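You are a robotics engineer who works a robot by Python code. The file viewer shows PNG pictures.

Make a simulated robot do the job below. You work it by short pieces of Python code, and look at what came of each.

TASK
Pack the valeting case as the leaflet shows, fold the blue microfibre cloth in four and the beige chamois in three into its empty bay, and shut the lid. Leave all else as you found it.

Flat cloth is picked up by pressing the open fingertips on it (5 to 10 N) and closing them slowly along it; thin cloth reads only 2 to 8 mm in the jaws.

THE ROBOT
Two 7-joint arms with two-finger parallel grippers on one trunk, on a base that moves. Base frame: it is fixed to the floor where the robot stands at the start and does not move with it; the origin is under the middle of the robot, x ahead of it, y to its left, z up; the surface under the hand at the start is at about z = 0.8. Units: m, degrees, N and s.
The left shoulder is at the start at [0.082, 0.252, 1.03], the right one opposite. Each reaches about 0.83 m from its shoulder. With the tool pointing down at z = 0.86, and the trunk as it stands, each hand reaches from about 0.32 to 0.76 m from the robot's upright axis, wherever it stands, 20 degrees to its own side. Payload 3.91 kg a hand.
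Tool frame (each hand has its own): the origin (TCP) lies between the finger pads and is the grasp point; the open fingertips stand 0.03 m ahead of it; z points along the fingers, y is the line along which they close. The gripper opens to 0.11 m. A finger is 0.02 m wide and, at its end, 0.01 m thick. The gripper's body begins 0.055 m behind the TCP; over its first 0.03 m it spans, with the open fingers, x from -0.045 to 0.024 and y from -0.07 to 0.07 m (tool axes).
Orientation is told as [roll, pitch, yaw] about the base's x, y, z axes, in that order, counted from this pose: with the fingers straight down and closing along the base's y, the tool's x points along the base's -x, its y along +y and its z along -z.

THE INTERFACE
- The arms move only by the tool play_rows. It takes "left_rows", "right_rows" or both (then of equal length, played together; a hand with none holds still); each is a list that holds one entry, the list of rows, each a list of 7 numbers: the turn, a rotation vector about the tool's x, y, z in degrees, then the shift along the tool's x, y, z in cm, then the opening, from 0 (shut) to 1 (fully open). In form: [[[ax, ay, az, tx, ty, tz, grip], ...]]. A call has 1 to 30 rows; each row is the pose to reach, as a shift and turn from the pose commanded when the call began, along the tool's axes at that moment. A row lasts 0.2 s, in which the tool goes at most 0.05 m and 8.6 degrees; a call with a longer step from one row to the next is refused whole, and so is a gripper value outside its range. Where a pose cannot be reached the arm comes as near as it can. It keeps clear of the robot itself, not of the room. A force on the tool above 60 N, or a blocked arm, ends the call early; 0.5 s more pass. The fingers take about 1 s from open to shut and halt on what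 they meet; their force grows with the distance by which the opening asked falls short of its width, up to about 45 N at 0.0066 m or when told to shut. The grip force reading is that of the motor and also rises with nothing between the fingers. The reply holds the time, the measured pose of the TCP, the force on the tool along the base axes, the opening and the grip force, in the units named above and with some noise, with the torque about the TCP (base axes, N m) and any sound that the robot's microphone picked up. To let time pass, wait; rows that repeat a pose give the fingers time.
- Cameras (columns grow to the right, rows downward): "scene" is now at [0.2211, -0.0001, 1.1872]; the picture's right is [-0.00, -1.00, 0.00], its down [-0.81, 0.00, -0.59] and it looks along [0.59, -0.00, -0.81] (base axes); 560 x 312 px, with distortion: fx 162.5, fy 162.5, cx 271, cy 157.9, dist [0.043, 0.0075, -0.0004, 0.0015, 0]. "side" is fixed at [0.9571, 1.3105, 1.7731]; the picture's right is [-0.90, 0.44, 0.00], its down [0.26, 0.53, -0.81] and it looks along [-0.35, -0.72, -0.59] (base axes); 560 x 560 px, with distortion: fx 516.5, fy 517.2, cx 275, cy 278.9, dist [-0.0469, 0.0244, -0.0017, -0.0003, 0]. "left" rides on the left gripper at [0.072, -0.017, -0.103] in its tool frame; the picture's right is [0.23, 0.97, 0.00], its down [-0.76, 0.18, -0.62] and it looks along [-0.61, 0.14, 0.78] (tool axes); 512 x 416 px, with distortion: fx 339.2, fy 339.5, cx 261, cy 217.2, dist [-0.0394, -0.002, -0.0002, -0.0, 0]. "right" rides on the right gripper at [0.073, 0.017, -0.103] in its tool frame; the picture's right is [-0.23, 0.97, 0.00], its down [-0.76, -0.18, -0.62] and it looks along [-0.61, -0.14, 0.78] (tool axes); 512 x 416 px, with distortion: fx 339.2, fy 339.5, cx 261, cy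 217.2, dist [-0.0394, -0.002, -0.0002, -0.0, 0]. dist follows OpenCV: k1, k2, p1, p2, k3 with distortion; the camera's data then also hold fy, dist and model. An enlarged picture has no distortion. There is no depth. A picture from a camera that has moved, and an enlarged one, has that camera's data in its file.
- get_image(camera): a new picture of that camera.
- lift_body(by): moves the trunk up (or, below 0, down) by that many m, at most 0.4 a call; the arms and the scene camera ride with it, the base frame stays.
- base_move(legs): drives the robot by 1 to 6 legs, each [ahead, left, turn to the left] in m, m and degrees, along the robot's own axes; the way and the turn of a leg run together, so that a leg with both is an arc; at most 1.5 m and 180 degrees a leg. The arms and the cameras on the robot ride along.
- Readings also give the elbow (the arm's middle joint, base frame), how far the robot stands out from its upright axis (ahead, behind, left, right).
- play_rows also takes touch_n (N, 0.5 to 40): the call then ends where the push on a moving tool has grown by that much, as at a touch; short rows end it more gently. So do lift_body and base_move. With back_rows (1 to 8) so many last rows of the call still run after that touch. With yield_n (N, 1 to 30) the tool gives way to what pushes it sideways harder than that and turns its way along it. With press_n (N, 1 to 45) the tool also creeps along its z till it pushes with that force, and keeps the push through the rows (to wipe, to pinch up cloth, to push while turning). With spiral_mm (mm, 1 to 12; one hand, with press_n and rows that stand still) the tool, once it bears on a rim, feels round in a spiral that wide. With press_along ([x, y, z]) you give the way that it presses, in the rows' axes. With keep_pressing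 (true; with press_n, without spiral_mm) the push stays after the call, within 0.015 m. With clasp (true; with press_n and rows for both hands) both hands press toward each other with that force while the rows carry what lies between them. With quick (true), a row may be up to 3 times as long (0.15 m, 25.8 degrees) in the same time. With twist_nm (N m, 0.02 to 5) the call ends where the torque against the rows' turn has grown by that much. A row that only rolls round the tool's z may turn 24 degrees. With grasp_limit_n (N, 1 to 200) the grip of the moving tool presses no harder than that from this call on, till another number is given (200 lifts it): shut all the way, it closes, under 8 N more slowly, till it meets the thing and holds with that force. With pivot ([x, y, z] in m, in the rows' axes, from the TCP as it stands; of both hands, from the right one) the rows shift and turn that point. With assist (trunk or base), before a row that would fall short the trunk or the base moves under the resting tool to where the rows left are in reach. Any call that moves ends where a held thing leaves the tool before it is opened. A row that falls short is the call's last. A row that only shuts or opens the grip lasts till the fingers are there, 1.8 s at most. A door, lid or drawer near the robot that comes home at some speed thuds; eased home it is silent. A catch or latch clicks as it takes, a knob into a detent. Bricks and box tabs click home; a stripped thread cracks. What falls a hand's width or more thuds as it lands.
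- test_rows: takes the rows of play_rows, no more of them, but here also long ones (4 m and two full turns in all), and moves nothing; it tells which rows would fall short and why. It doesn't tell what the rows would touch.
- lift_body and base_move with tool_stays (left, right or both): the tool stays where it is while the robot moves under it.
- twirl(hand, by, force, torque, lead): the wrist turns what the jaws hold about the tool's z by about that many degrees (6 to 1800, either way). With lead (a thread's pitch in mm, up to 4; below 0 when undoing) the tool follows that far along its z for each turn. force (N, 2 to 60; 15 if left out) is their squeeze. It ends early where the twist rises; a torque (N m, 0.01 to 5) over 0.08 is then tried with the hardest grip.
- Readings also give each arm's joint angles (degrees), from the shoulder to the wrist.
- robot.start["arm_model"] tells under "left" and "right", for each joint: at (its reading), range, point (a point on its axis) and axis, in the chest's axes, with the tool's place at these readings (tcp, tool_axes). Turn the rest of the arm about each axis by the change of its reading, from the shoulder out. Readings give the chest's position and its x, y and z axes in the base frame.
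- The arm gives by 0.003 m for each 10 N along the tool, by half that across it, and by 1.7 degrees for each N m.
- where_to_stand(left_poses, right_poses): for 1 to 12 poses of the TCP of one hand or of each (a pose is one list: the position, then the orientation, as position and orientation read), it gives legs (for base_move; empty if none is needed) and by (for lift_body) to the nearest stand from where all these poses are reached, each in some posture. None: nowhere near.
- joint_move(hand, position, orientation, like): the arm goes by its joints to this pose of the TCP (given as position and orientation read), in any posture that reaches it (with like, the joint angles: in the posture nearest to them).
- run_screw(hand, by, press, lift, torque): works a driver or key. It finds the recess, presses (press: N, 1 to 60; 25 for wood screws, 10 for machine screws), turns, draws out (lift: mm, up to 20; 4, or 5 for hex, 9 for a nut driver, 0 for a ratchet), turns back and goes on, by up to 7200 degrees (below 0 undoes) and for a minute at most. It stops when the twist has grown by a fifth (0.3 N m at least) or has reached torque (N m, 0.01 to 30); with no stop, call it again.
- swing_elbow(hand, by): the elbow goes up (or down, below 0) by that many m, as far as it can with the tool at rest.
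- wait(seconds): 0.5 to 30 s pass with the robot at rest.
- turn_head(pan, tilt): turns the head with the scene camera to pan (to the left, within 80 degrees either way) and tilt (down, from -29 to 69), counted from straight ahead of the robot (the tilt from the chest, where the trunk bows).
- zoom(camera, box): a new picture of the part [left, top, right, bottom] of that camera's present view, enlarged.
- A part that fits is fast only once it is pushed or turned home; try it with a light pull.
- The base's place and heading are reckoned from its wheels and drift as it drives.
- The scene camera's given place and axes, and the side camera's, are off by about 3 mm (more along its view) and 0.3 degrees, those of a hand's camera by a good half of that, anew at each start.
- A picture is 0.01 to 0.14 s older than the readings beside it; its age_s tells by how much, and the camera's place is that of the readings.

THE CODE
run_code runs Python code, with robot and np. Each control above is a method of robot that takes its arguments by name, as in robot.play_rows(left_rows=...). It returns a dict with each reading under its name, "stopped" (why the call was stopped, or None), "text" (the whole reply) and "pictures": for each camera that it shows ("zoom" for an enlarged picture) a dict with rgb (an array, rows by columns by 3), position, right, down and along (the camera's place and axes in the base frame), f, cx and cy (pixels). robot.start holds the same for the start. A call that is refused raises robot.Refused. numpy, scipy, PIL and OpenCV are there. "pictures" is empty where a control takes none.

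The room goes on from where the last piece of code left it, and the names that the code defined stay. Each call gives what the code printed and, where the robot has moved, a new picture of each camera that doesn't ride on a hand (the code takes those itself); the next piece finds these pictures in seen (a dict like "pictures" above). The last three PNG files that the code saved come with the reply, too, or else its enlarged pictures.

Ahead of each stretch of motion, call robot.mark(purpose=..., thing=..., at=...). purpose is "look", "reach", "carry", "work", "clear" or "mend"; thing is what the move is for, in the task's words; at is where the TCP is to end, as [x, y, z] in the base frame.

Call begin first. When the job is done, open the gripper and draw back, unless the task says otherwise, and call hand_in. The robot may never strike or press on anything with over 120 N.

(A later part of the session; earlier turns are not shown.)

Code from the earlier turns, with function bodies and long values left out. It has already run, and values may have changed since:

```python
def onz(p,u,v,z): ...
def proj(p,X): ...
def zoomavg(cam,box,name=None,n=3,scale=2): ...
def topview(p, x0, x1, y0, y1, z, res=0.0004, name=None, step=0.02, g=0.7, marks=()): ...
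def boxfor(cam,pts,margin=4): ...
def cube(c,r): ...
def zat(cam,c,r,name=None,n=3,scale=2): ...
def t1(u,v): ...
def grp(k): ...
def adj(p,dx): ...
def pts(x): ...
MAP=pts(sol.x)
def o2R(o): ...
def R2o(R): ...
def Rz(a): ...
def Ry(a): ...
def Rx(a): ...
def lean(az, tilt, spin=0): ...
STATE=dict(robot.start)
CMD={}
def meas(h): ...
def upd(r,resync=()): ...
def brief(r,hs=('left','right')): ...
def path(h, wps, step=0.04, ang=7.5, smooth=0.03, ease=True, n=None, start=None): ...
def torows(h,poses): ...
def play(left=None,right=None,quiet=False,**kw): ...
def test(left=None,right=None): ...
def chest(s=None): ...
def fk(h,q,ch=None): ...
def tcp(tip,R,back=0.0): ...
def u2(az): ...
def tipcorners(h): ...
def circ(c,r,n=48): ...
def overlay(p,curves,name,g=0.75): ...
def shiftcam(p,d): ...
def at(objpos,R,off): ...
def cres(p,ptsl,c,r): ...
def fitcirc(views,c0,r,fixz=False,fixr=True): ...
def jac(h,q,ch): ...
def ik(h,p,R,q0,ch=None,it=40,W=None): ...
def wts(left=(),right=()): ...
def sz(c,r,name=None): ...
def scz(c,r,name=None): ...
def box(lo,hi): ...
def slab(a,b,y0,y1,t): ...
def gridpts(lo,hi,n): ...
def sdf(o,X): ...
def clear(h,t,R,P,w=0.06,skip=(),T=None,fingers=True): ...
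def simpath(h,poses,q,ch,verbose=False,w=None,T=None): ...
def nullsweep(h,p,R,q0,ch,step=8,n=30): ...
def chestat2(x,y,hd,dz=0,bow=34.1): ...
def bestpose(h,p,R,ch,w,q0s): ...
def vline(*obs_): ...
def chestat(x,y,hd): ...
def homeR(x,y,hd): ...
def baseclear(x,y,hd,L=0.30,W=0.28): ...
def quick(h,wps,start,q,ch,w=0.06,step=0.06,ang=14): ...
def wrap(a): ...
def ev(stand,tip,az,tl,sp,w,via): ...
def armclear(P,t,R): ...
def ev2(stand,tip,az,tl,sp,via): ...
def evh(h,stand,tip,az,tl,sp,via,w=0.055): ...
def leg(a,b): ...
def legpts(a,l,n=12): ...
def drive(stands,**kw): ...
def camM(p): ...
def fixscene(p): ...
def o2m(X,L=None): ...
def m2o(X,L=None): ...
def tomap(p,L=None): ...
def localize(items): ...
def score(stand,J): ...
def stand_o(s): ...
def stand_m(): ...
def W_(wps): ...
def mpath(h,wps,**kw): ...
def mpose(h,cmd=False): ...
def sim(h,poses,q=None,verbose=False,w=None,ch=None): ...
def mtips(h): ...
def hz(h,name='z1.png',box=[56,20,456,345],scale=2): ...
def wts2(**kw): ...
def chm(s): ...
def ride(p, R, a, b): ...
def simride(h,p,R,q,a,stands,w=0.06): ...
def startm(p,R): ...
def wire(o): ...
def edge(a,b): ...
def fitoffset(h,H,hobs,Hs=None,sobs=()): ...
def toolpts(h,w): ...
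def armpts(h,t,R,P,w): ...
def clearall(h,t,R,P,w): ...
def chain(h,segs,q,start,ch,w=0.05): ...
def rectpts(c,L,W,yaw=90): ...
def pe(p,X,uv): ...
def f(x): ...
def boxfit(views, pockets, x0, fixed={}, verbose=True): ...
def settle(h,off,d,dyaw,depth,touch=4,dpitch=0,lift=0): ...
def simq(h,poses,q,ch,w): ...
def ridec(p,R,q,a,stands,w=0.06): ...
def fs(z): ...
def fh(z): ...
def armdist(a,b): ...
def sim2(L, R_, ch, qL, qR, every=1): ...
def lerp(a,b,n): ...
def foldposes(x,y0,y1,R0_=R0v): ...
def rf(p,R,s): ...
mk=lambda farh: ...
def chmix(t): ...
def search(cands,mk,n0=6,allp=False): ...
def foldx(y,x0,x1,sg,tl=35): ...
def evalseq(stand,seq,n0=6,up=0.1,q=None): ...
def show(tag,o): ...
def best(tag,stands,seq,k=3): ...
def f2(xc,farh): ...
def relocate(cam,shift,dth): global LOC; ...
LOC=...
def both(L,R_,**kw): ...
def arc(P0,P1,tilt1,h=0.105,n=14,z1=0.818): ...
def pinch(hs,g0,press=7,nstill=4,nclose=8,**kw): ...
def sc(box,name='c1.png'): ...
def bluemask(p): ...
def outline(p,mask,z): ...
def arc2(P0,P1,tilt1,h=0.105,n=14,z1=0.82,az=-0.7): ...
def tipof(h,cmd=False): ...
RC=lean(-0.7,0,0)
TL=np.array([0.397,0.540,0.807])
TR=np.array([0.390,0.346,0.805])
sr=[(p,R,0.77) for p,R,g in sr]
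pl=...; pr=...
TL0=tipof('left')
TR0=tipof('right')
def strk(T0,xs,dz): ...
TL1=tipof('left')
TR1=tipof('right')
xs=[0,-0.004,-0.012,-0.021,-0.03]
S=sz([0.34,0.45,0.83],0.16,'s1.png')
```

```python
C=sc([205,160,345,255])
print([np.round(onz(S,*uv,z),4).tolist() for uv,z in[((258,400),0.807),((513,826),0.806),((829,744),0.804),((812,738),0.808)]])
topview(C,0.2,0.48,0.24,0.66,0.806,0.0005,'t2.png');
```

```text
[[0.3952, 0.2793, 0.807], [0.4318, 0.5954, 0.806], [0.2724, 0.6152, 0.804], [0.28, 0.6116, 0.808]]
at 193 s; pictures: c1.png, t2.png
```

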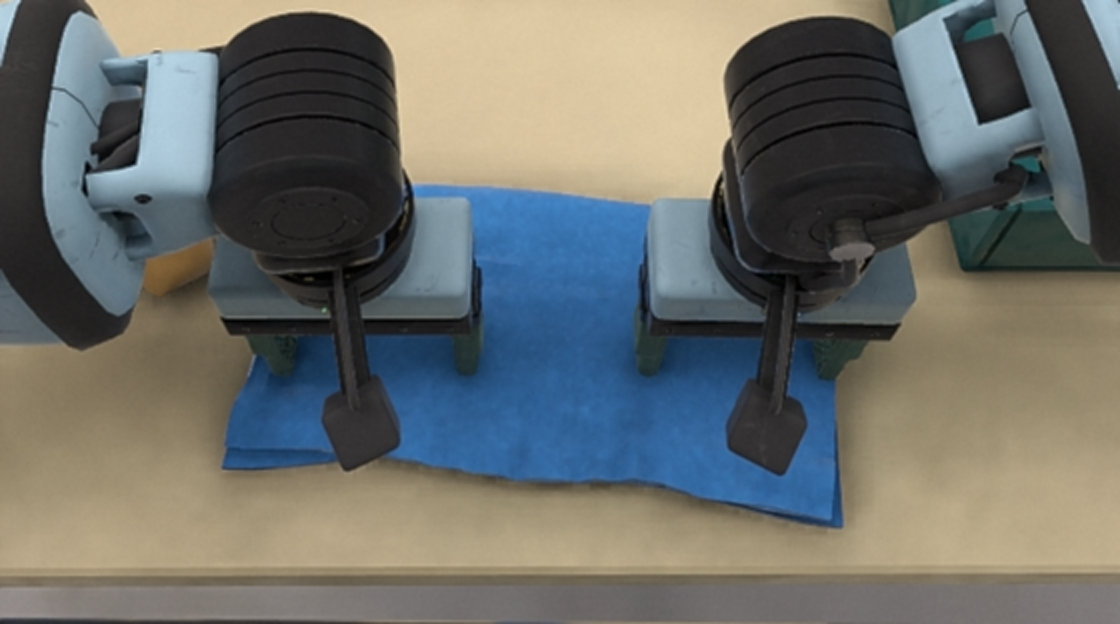

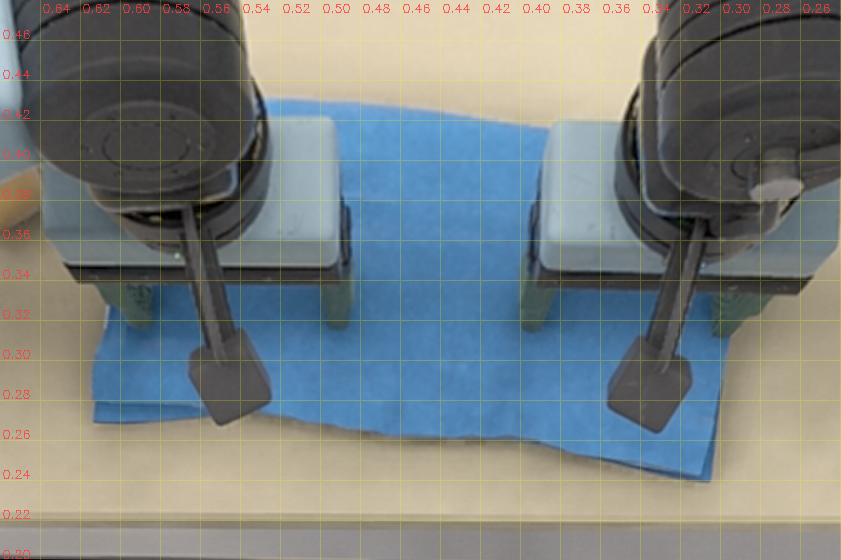

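```python
def pair(c,az,half,ln,tilt=0,g=0.0):
    # c: midpoint of the two fingertips; az: direction from left tip to right tip; ln: outward lean; tilt: about the pair's line
    o={}
    for h,s in(('left',-1),('right',1)):
        R=Rz(az)@Rx(tilt)@lean(0,-ln*s); tip=np.array(c,float)+Rz(az)@[s*half,0,0]; o[h]=(tcp(tip,R),R,g)
    return o
def pseq(L): return {h:[o[h] for o in L] for h in('left','right')}
print(pair([0,0,0],-90,0.055,15,20)['left'][1][:,2])
qnow=(np.array(STATE['left_joint angles']),np.array(STATE['right_joint angles']))
seq=pseq([pair([0.341,0.448,z],-6.8,0.055,16) for z in(0.805,0.86,0.92,0.98,1.04)])
L=[]
for hd in(20,30,40):
  for d in(0.43,0.47,0.51):
    for lat in(-0.03,0,0.03):
        s=np.array([0.341,0.448,0])-Rz(hd)@[d,lat,0]; st=(round(s[0],3),round(s[1],3),hd); o=evalseq(st,seq,q=qnow,up=0.08); L.append((st,o))
L=[x for x in L if x[1]['err']<0.002]; L.sort(key=lambda x:-x[1]['mg'][0])
for s,o in L[:8]: show(s,o)
o=L[0][1]; q2=(o['qL'],o['qR'])
seqb=pseq([pair([x,0.09,z],-90,0.055,16,t) for x,z,t in((0.62,1.04,10),(0.67,1.0,18),(0.67,0.94,18),(0.61,0.88,18),(0.545,0.83,18))])
for sx in(0.0,0.04,0.08,0.12):
    show(sx,evalseq((sx,0.09,0),seqb,q=q2,up=0))
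```

```text
[ 0.3304 -0.2588 -0.9077]
(np.float64(-0.03), np.float64(0.097), 40) 0.0001 (24, 'left', 6, 4) (0.036, 'darkbox', 'cam', 0) [101, 31, -73, 111, 80, -91, 30] [116, 9, -94, 60, -67, 88, -82]
(np.float64(0.0), np.float64(0.123), 40) 0.0002 (23, 'left', 6, 4) (0.036, 'darkbox', 'cam', 0) [101, 33, -73, 119, 80, -92, 37] [116, 14, -94, 74, -67, 85, -74]
(np.float64(-0.05), np.float64(0.12), 40) 0.0001 (23, 'left', 6, 4) (0.036, 'darkbox', 'cam', 0) [101, 26, -73, 108, 79, -92, 32] [117, 14, -96, 64, -65, 88, -83]
(np.float64(-0.019), np.float64(0.146), 40) 0.0002 (22, 'left', 6, 4) (0.036, 'darkbox', 'cam', 0) [100, 27, -72, 116, 79, -93, 39] [117, 19, -95, 78, -66, 85, -75]
(np.float64(-0.069), np.float64(0.143), 40) 0.0001 (22, 'left', 6, 4) (0.036, 'darkbox', 'cam', 0) [101, 21, -73, 105, 77, -93, 34] [117, 18, -97, 67, -65, 88, -85]
(np.float64(-0.038), np.float64(0.169), 40) 0.0001 (21, 'left', 6, 4) (0.036, 'darkbox', 'cam', 0) [100, 22, -73, 113, 77, -94, 41] [118, 23, -96, 81, -66, 85, -77]
(np.float64(-0.116), np.float64(0.219), 30) 0.0001 (20, 'left', 6, 4) (0.036, 'darkbox', 'cam', 0) [100, 19, -73, 106, 74, -95, 46] [117, 14, -97, 61, -65, 91, -97]
(np.float64(-0.101), np.float64(0.193), 30) 0.0002 (20, 'left', 6, 4) (0.036, 'darkbox', 'cam', 0) [100, 24, -72, 109, 75, -95, 45] [117, 9, -97, 57, -65, 91, -96]
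0.0 0.0001 (31, 'left', 6, 0) (0.036, 'darkbox', 'cam', 0) [83, 27, -85, 91, 58, -62, -25] [105, 24, -115, 91, -110, 43, -14]
0.04 0.0002 (31, 'left', 6, 0) (0.036, 'darkbox', 'cam', 0) [82, 30, -87, 101, 53, -64, -18] [105, 26, -116, 101, -118, 45, -4]
0.08 0.0002 (30, 'left', 6, 0) (0.036, 'darkbox', 'cam', 0) [81, 33, -88, 109, 49, -66, -12] [104, 28, -116, 109, -125, 48, 4]
0.12 0.0002 (27, 'left', 4, 4) (0.036, 'darkbox', 'cam', 0) [80, 35, -90, 117, 45, -69, -6] [103, 30, -117, 117, -132, 53, 11]
at 193 s; pictures: none, as the robot has not moved
```

```python
def toodo(poses): return [(m2o(p),Rz(-LOC[2])@R,g) for p,R,g in poses]
def asif(poses,st):   # map poses seen from stand st, as odometry poses for the present stand
    cur=stand_m(); return toodo([(*ride(p,R,st,cur),g) for p,R,g in poses])
ST2=(-0.075,0.19,33); ST3=(0.02,0.09,0)
pre=pair([0.341,0.448,0.885],-6.8,0.055,16,g=0.46)
T={h:toodo([(mpose(h)[0]+[0,0,0.04],mpose(h)[1],0.7)])+asif([pre[h]]+seq[h],ST2)+asif(seqb[h],ST3) for h in('left','right')}
rr=test(**T)
W={h:[(mpose(h)[0]+[0.003,0,0.035],mpose(h)[1],0.74),(*ride(pre[h][0],pre[h][1],ST2,stand_m()),0.46)] for h in('left','right')}
pl,pr=both(W['left'],W['right'])
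show('',sim2(pl,pr,chest(),*qnow)); rr=test(left=pl,right=pr)
```

```text
12 rows: every row is in reach
 0.0001 (21, 'left', 6, 1) (0.012, 'housing', 'cam', 4) [86, 25, -84, 109, 59, -82, 43] [103, 13, -102, 64, -72, 76, -93]
8 rows: every row is in reach
at 193 s; pictures: scene, side
```

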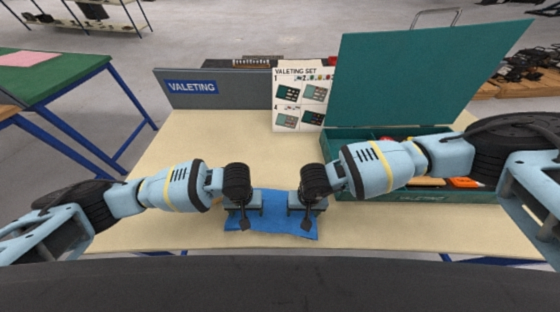

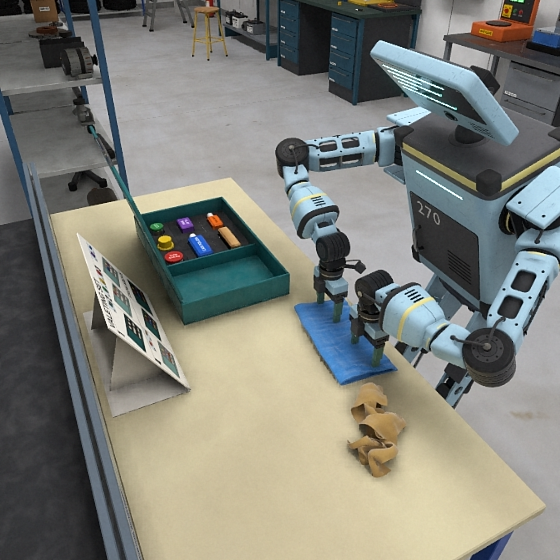

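```python
pre=pair([0.341,0.448,0.88],-6.8,0.07,16,g=0.46)
W={h:[(mpose(h)[0]+[0.003,0,0.03],mpose(h)[1],0.74),(*ride(pre[h][0],pre[h][1],ST2,stand_m()),0.46)] for h in('left','right')}
mid=(W['right'][0][0]+W['right'][1][0])/2+[0.015,-0.03,0]; W['right'].insert(1,(mid,lean(-18,-8),0.6))
pl,pr=both(W['left'],W['right'])
o=sim2(pl,pr,chest(),*qnow); show('',o); rr=test(left=pl,right=pr)
if 'every row' in rr['text'] and o['aa'][0]>0.03:
    robot.mark(purpose='reach',thing='blue microfibre cloth',at=list(map(float,m2o(seq['right'][0][0]))))
    r=play(left=pl,right=pr,quiet=True); r=drive([stand_o(ST2)]); print(np.round(stand_m(),3)); brief(r)
    HL=hz('left','hl.png',[0,0,512,416]); HR=hz('right','hr.png',[0,0,512,416]); S=sz([0.34,0.45,0.83],0.16,'s1.png')
```

```text
0.0001 (22, 'left', 6, 1) (0.052, 'darkbox', 'cam', 5) [85, 27, -84, 112, 58, -82, 44] [103, 13, -103, 61, -71, 76, -96]
8 rows: every row is in reach
[[-0.1, -0.251, 33.713]] -> [-0.1104, 0.1781, 36.5] None t 198.3
[-0.072  0.194 33.787]
t 198.3 stopped: None
left [0.2093 0.4636 0.9087] [  0.1 -16.1  -3.3] F [0.1, 0.6, -0.5] T [-0.08, 0.0, -0.03] w 0.0501 gf 0.1 
    elbow [-0.0721, 0.6729, 1.089] [85.4, 26.8, -85.0, 111.8, 57.7, -80.9, 44.6]
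right [0.3664 0.4535 0.908 ] [ 0.  16.4 -3.5] F [0.1, -0.2, -0.1] T [0.02, 0.01, -0.02] w 0.0495 gf 0.1 
    elbow [0.3591, 0.157, 1.168] [102.4, 12.5, -102.4, 59.7, -71.2, 76.6, -96.6]
  | stops so far: 1
at 198 s; pictures: scene, side, hl.png, hr.png, s1.png
```

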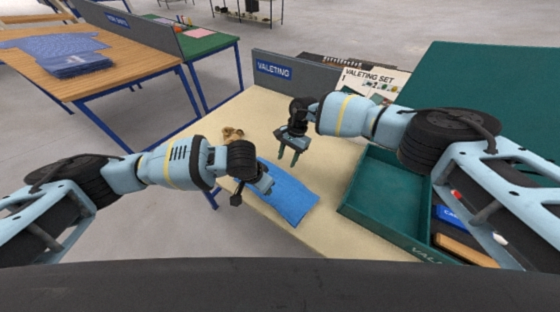

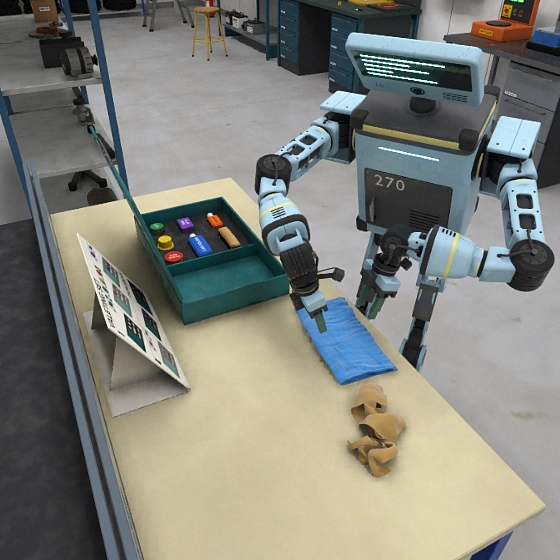

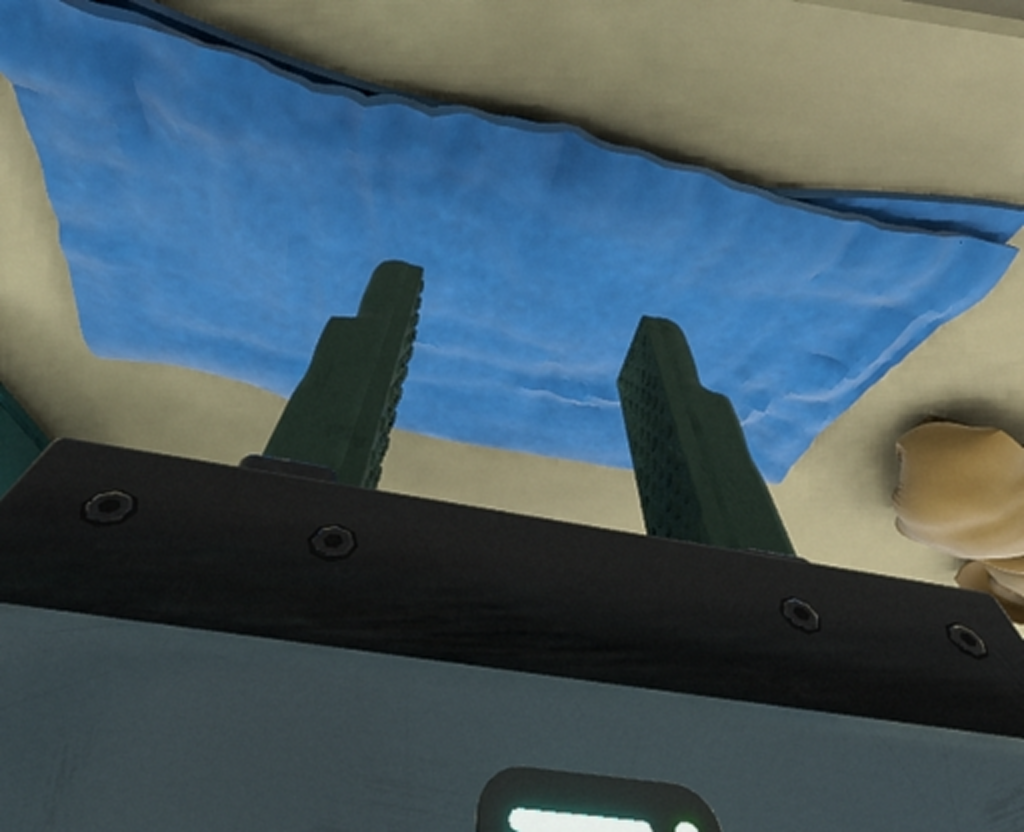

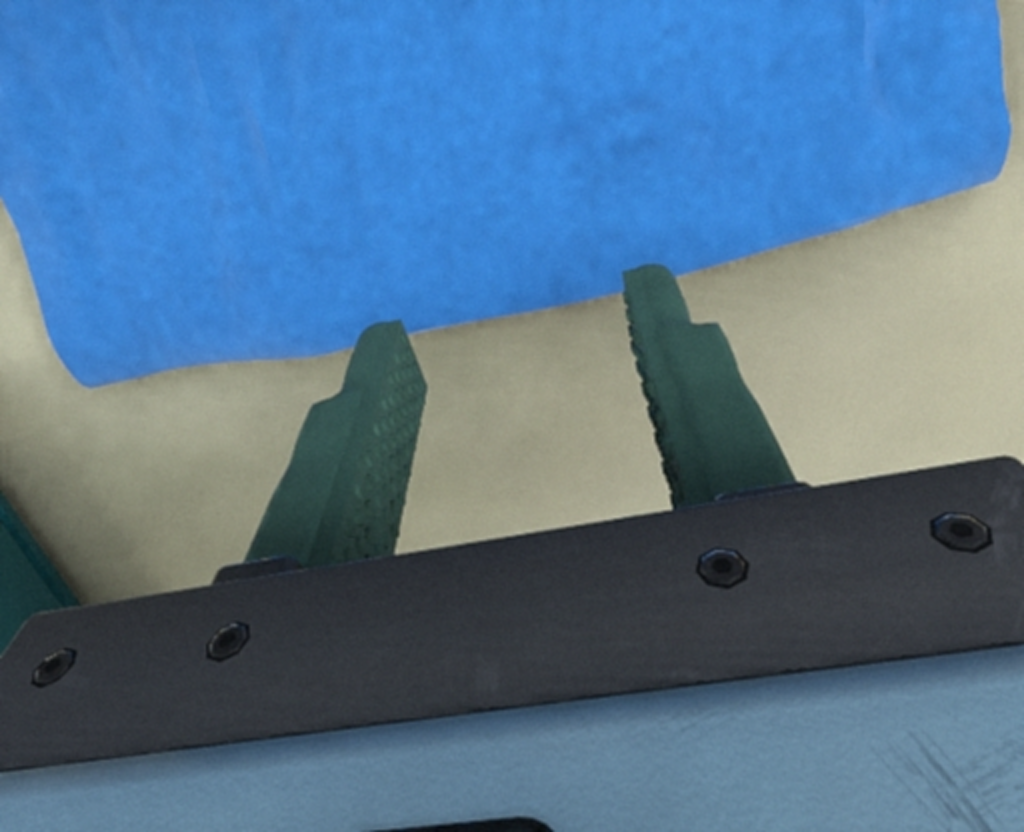

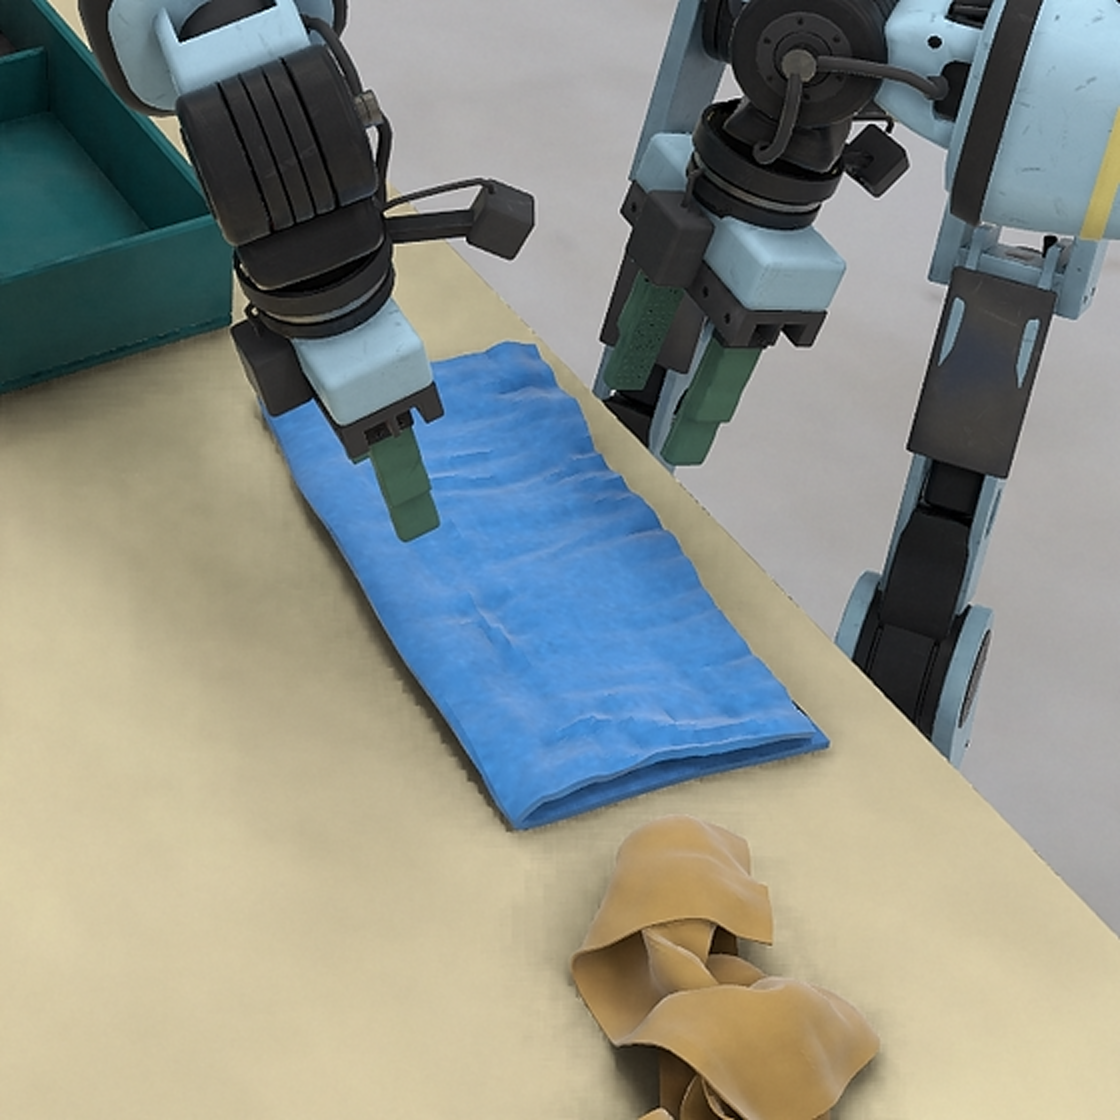

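```python
C0=fixscene(zoomavg('scene',[250,140,410,260],'c1.png',scale=2))
print('L',[np.round(onz(HL,*uv,z),4).tolist() for uv,z in[((93,354),0.808),((778,482),0.808),((1018,250),0.808),((12,82),0.808),((560,126),0.809),((460,107),0.809)]])
print('R',[np.round(onz(HR,*uv,z),4).tolist() for uv,z in[((88,385),0.805),((1000,176),0.805),((520,312),0.805),((2,202),0.805)]])
print('S',[np.round(onz(S,*uv,z),4).tolist() for uv,z in[((536,345),0.807),((513,826),0.806),((829,744),0.804),((812,738),0.808),((372,595),0.807)]])
C=tomap(C0); print([proj(C,p) for p in(MAP['c_nlt'],MAP['c_nlb'],MAP['c_flt'],[0.3952,0.2793,0.807])])
```

```text
L [[0.3889, 0.284, 0.808], [0.4256, 0.6044, 0.808], [0.2783, 0.6181, 0.808], [0.2698, 0.3108, 0.808], [0.259, 0.4664, 0.809], [0.2577, 0.438, 0.809]]
R [[0.3913, 0.2748, 0.805], [0.4226, 0.5925, 0.805], [0.4162, 0.4394, 0.805], [0.3255, 0.2836, 0.805]]
S [[0.2365, 0.3041, 0.807], [0.4318, 0.5954, 0.806], [0.2724, 0.6152, 0.804], [0.28, 0.6116, 0.808], [0.415, 0.4376, 0.807]]
[array([[647.7873, 331.3821]]), array([[609.6458, 378.4014]]), array([[776.0955,  18.3596]]), array([[526.2633, 298.089 ]])]
at 198 s; pictures: c1.png
```

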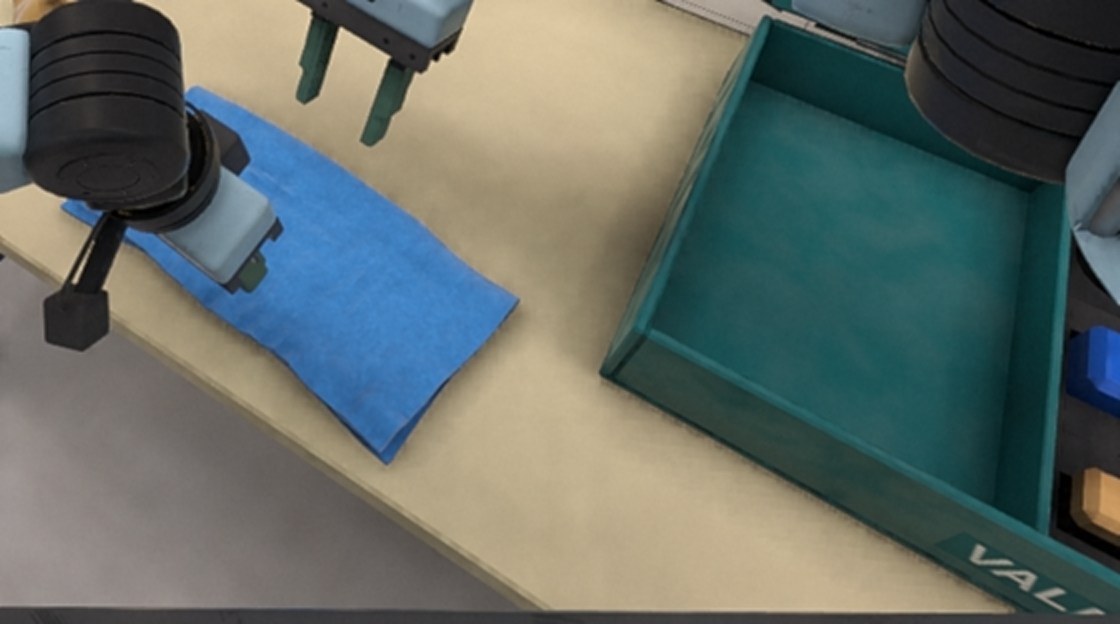

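```python
RL2=lean(-7,18); RR2=lean(-7,-18)
PL=np.array([0.290,0.4615,0.8135]); PR=np.array([0.394,0.437,0.812])
pl,pr=both([(tcp(PL,RL2,0.02),RL2,0.46),(tcp(PL,RL2),RL2,0.46)],[(tcp(PR,RR2,0.02),RR2,0.46),(tcp(PR,RR2),RR2,0.46)],step=0.018,smooth=0.01)
o=sim2(pl,pr,chest(),STATE['left_joint angles'],STATE['right_joint angles']); show('',o); rr=test(left=pl,right=pr)
if 'every row' in rr['text']:
    r=play(left=pl,right=pr); print(tipof('left'),tipof('right'))
    r=pinch(('left','right'),0.46,press=9,nstill=4,nclose=10,grasp_limit_n=35); print(tipof('left'),tipof('right'))
    HL=hz('left','hl.png',[0,0,512,416]); HR=hz('right','hr.png',[0,0,512,416]); S=sz([0.34,0.45,0.83],0.16,'s1.png')
```

```text
0.0002 (33, 'left', 4, 0) (0.042, 'darkbox', 'cam', 4) [80, 24, -89, 103, 51, -72, 41] [96, 12, -104, 58, -73, 71, -98]
5 rows: every row is in reach
t 199.8 stopped: None
left [0.23   0.4632 0.8416] [  0.  -18.   -4.4] F [0.0, 0.8, -0.3] T [-0.11, -0.02, -0.04] w 0.0501 gf 0.1 
    elbow [-0.0721, 0.6551, 1.0561] [79.4, 24.1, -87.9, 102.6, 50.5, -72.3, 40.3]
right [0.3529 0.4419 0.8412] [-0.2 18.  -4.3] F [0.2, -0.3, -0.3] T [0.05, 0.03, -0.01] w 0.0495 gf 0.0 
    elbow [0.352, 0.155, 1.129] [95.7, 12.1, -103.5, 58.0, -73.2, 71.5, -97.9]
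  | left joints allow a turn about the tool's z of: [250.0, -180.0] / right joints allow a turn about the tool's z of: [280.0, -70.0] / stops so far: 1
[0.2905 0.4612 0.8131] [0.3938 0.4363 0.8127]
!! left off target by [ 0.0037 -0.0015 -0.006 ]
!! right off target by [-0.004   0.0002 -0.0077]
t 203.3 stopped: None
left [0.2332 0.462  0.836 ] [  0.1 -18.3  -4.3] F [1.1, 0.4, 9.8] T [-0.13, -0.05, -0.01] w 0.0058 gf 42.1 
    elbow [-0.0699, 0.6511, 1.0521] [78.7, 23.5, -87.9, 101.3, 49.8, -71.6, 40.0]
right [0.3491 0.4427 0.8328] [ 0.4 17.9 -4. ] F [-0.3, 0.1, 8.6] T [0.07, 0.04, -0.04] w 0.0063 gf 37.5 
    elbow [0.3502, 0.1549, 1.1231] [94.7, 11.8, -103.5, 57.7, -73.8, 70.4, -98.2]
  | left joints allow a turn about the tool's z of: [250.0, -180.0] / right joints allow a turn about the tool's z of: [280.0, -70.0] / stops so far: 1
[0.2938 0.4599 0.8075] [0.3901 0.4375 0.8043]
at 203 s; pictures: scene, side, hl.png, hr.png, s1.png
```

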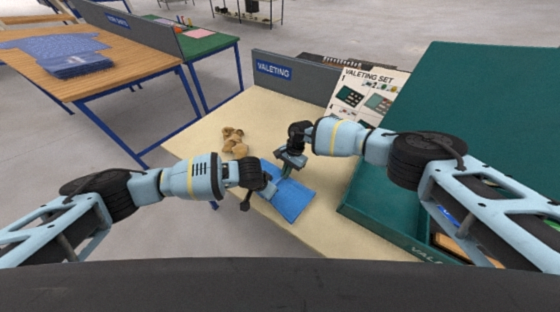

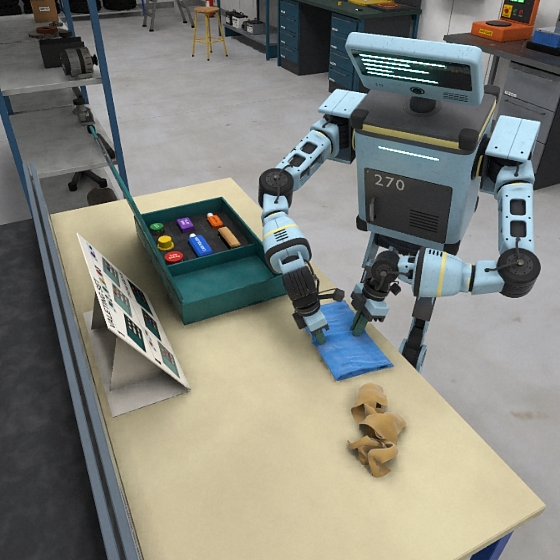

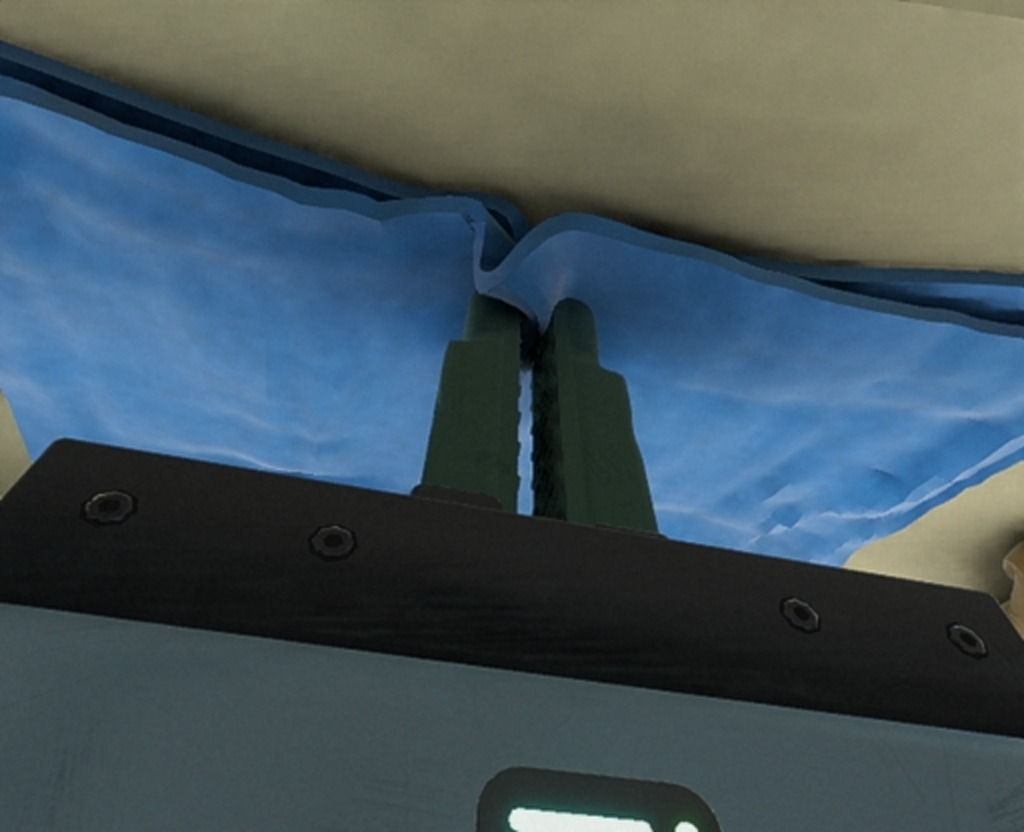

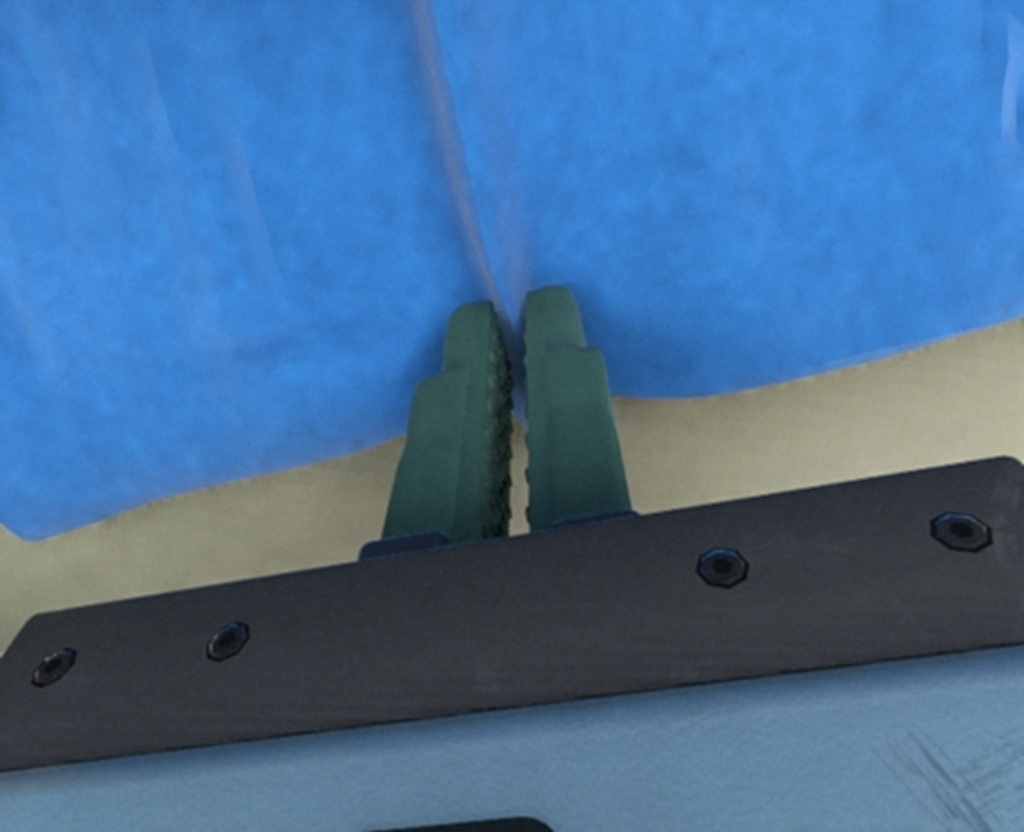

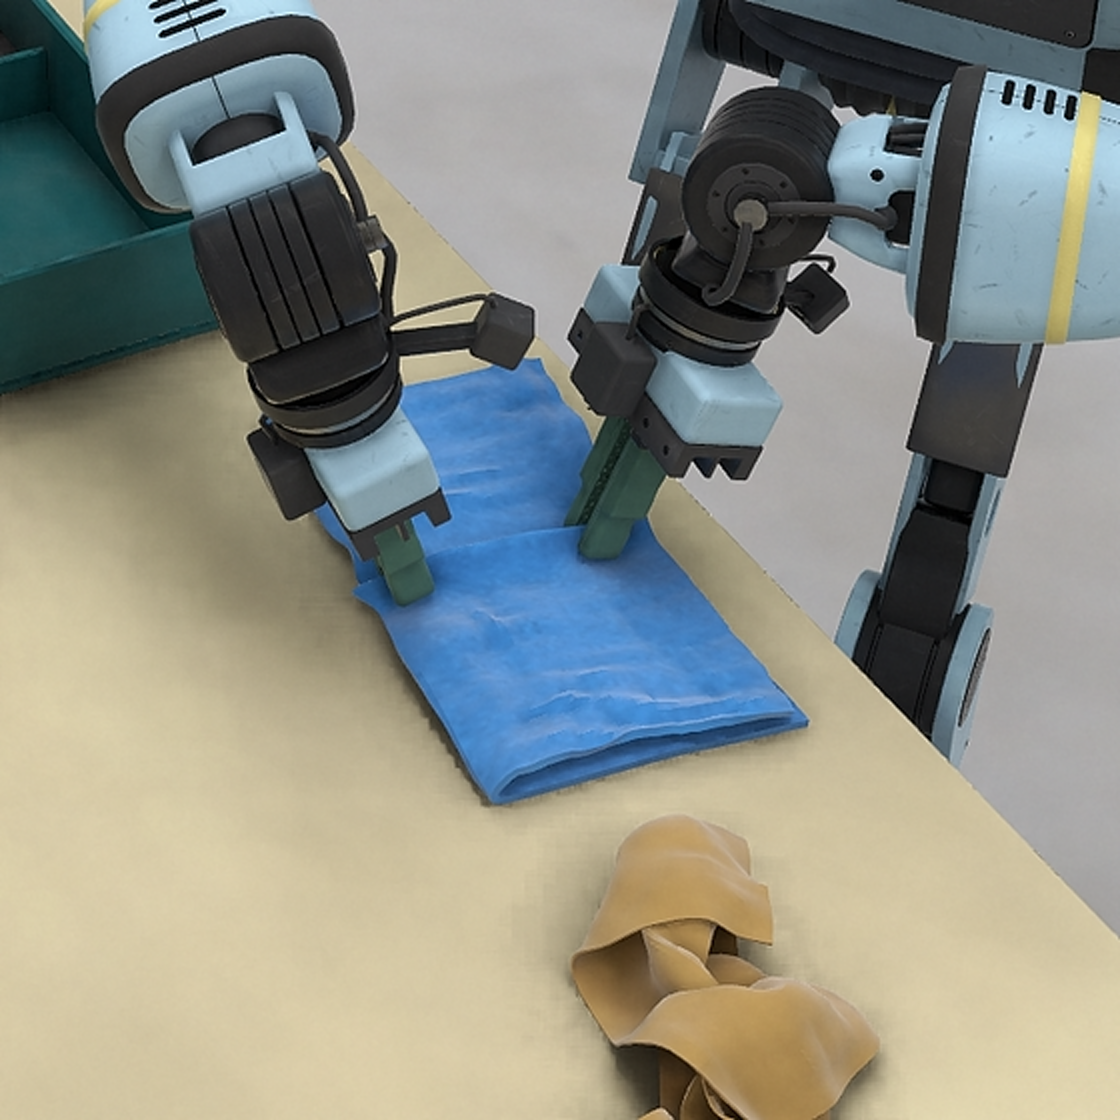

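```python
robot.mark(purpose='work',thing='blue microfibre cloth',at=list(map(float,m2o(mpose('right')[0]+[0,0,0.22]))))
GL=mpose('left',True); GR=mpose('right',True)
pl,pr=both([(GL[0]+[-0.001,0,0.06],GL[1],0)],[(GR[0]+[0.001,0,0.062],GR[1],0)],step=0.02)
r=play(left=pl,right=pr)
HL=hz('left','hl.png',[0,0,512,416]); S=sz([0.34,0.45,0.85],0.14,'s1.png'); C=sc([220,140,340,230])
```

```text
t 204.8 stopped: None
left [0.233  0.4618 0.8914] [  0.1 -18.1  -4.2] F [2.3, 0.1, -0.2] T [-0.08, -0.06, 0.0] w 0.0054 gf 39.6 
    elbow [-0.065, 0.661, 1.0752] [82.8, 24.3, -84.2, 106.6, 54.5, -78.0, 41.2]
right [0.3494 0.4422 0.891 ] [ 0.3 18.  -4.2] F [-2.3, 0.0, -0.9] T [0.05, 0.03, -0.05] w 0.0061 gf 36.9 
    elbow [0.3639, 0.1431, 1.1561] [100.3, 15.0, -101.7, 65.0, -72.7, 74.3, -93.5]
  | left joints allow a turn about the tool's z of: [240.0, -180.0] / right joints allow a turn about the tool's z of: [280.0, -80.0] / stops so far: 1
at 205 s; pictures: scene, side, hl.png, s1.png, c1.png
```

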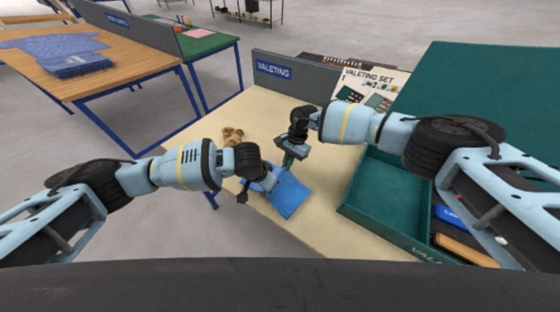

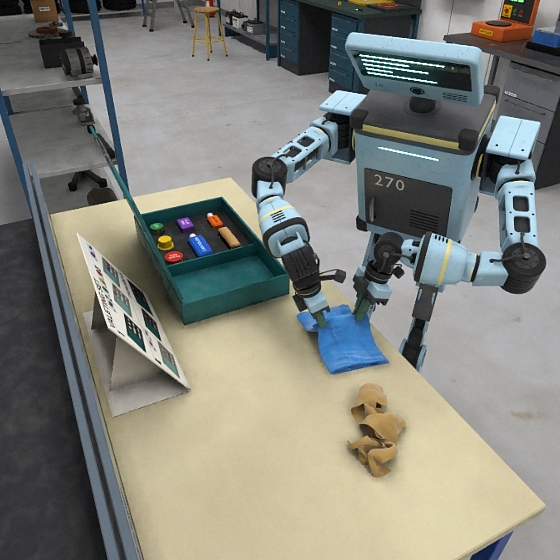

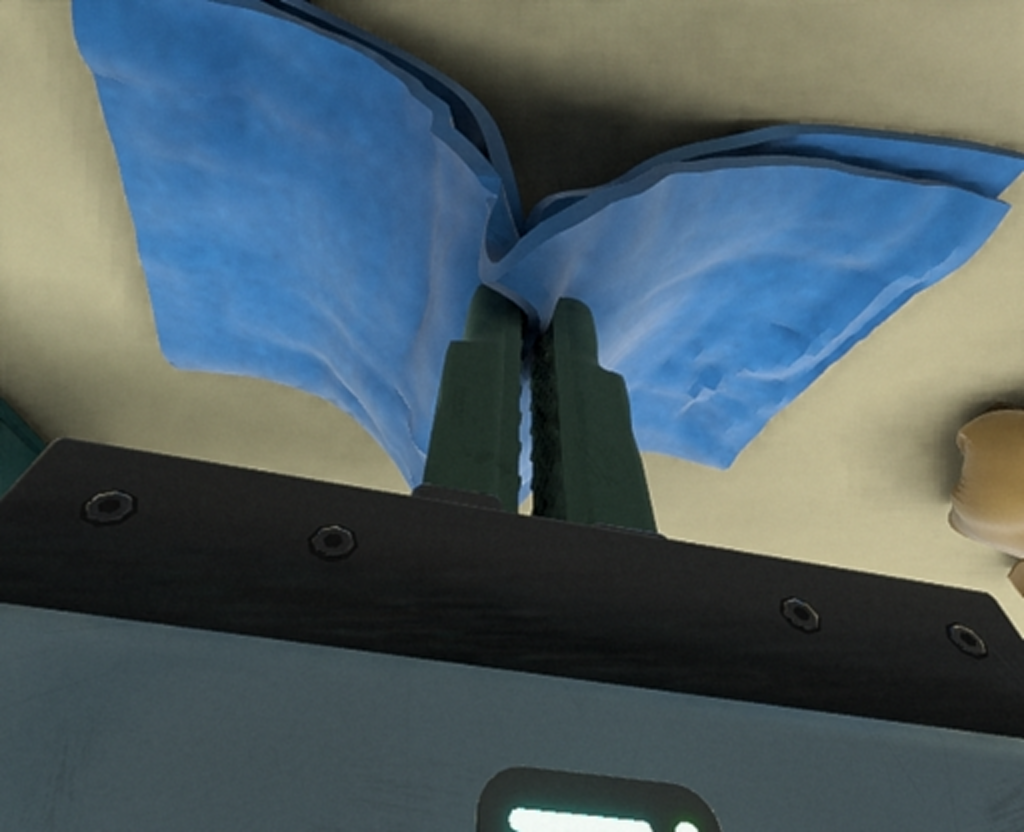

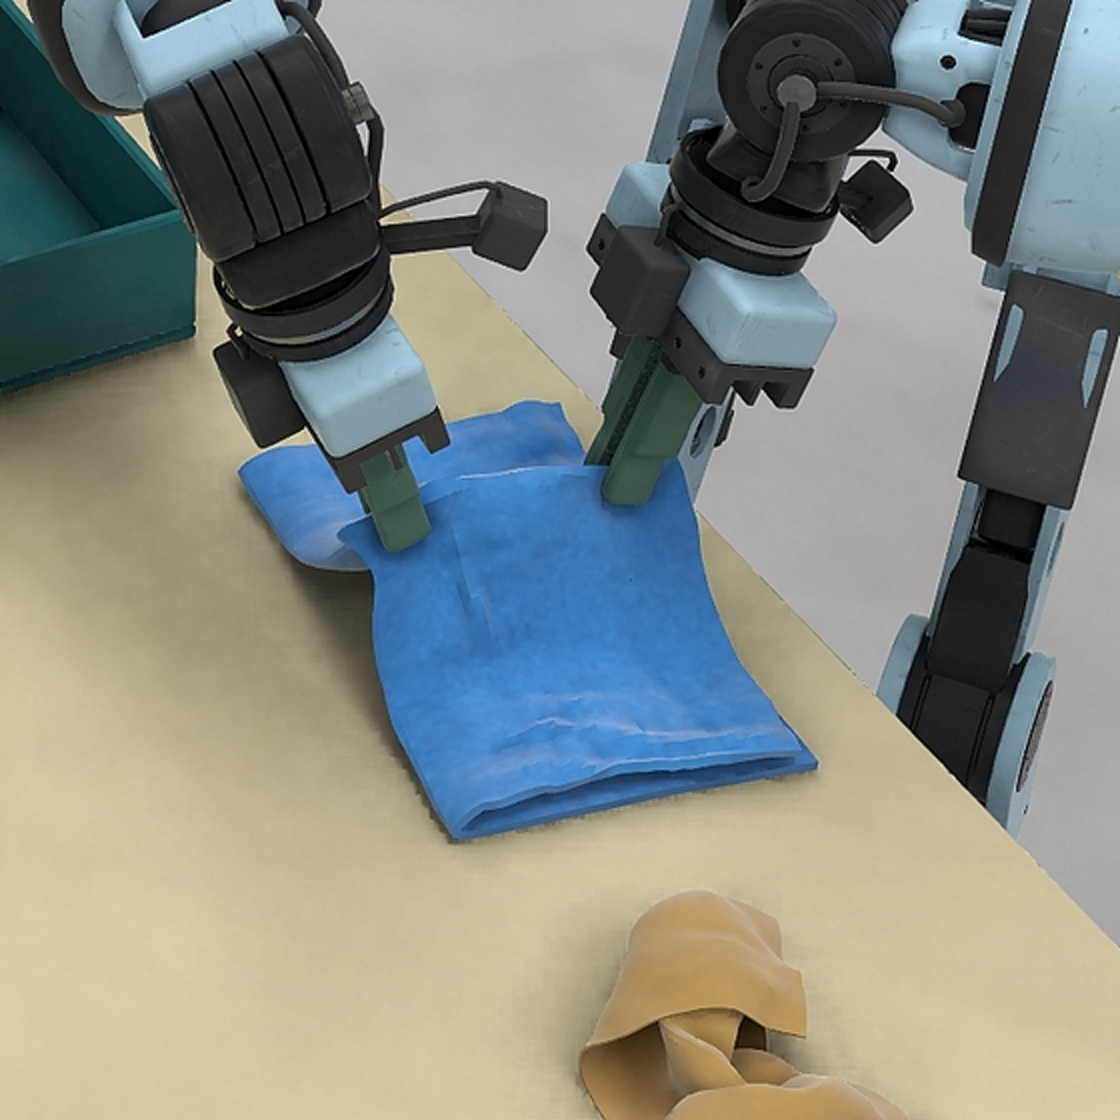

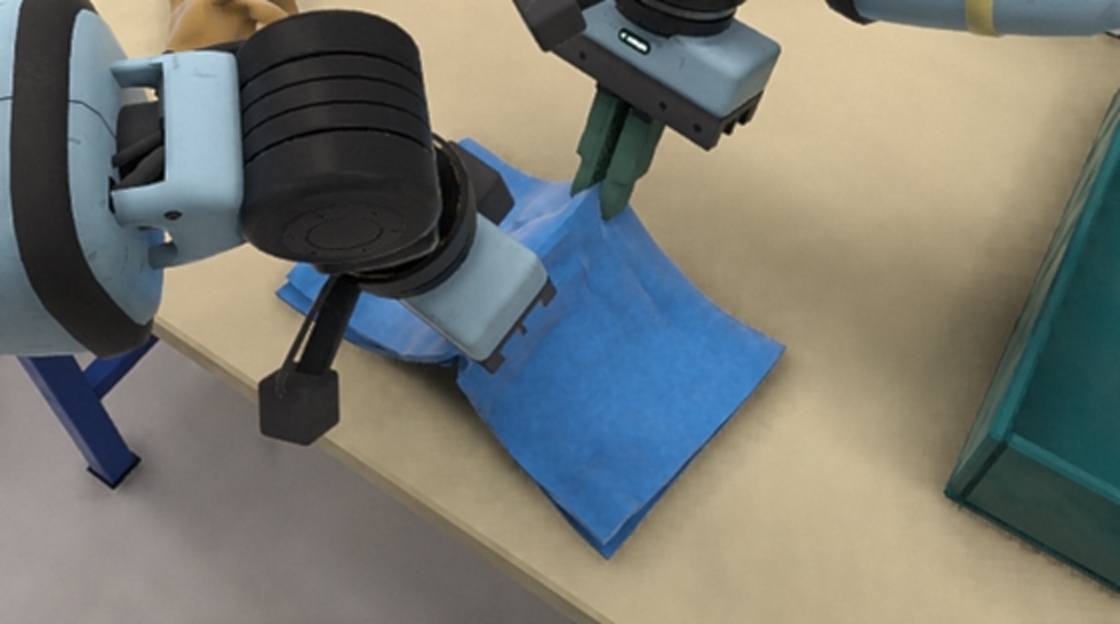

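```python
def grab():
    tl,tr=tipof('left',True),tipof('right',True); c=(tl+tr)/2; az=np.degrees(np.arctan2(*(tr-tl)[1::-1]))
    return dict(c=c,az=az,rel={h:(Rz(-az)@(tipof(h,True)-c),Rz(-az)@mpose(h,True)[1]) for h in('left','right')})
def held(G,c,az,tilt=0,slack=0,g=0.0):
    o={}
    for h,s in(('left',1),('right',-1)):
        t,R=G['rel'][h]; M=Rz(az)@Rx(tilt); o[h]=(tcp(np.array(c,float)+M@(t+[s*slack/2,0,0]),M@R),M@R,g)
    return o
def heldpath(G,K,step=0.035,ang=6,ease=True,smooth=0.6):
    # K: list of (c,az,tilt,slack), first is the start
    V=np.array([[*k[0],k[1],k[2],k[3]] for k in K],float)
    c=np.r_[0,np.cumsum([max(np.linalg.norm(b[:3]-a[:3])/step,abs(b[3]-a[3])/ang,abs(b[4]-a[4])/ang,1e-3) for a,b in zip(V,V[1:])])]
    n=int(np.ceil(c[-1]))+(1 if ease and c[-1]>2 else 0); v=np.ones(n)
    if ease and n>3: v[0]=0.55; v[-1]=0.45
    out=[]
    for s in np.cumsum(v)/v.sum()*c[-1]:
        w=max(0,min(smooth,s,c[-1]-s)); q=s+np.linspace(-w,w,9); x=[np.interp(q,c,V[:,i]).mean() for i in range(6)]
        out.append(held(G,x[:3],x[3],x[4],x[5]))
    P_=pseq(out); return {h:toodo(P_[h]) for h in P_}
def qs(): return STATE['left_joint angles'],STATE['right_joint angles']
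G=grab(); print(G['c'],G['az'],G['rel']['left'][0])
st=stand_m(); cE=rf([0.50,0,1.04],np.eye(3),st)[0]
P_=heldpath(G,[(G['c'],G['az'],0,0),(G['c']+[0,0,0.04],G['az'],0,0.003),(G['c']+[0,0,0.12],G['az'],0,0.004),(cE,st[2]-90,0,0.004)])
o=sim2(P_['left'],P_['right'],chest(),*qs()); show('',o); rr=test(**P_)
if 'every row' in rr['text']:
    r=play(**P_); S=sz([0.34,0.45,0.95],0.14,'s1.png'); HL=hz('left','hl.png',[0,0,512,416])
```

```text
[0.3419 0.4487 0.8669] -12.817634655315105 [-0.0504 -0.      0.0006]
 0.0002 (26, 'left', 6, 11) (0.033, 'darkbox', 'cam', 3) [99, 27, -70, 95, 88, -89, -17] [120, 27, -100, 91, -70, 70, -35]
12 rows: every row is in reach
t 207.7 stopped: None
left [0.2574 0.5215 1.0642] [  0.1 -18.2 -47.7] F [-0.2, 1.0, -0.6] T [-0.15, -0.02, 0.08] w 0.0046 gf 35.5 
    elbow [-0.056, 0.6851, 1.1661] [98.8, 26.6, -70.6, 94.8, 88.0, -88.3, -17.6]
right [0.3271 0.4305 1.0646] [ -0.1  17.8 -47.6] F [0.3, -0.2, -0.5] T [0.02, 0.04, 0.1] w 0.0058 gf 35.4 
    elbow [0.3872, 0.0801, 1.2649] [119.9, 26.5, -99.8, 90.7, -69.4, 70.6, -35.3]
  | left joints allow a turn about the tool's z of: [150.0, -190.0] / right joints allow a turn about the tool's z of: [240.0, -140.0] / stops so far: 1
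at 208 s; pictures: scene, side, s1.png, hl.png
```

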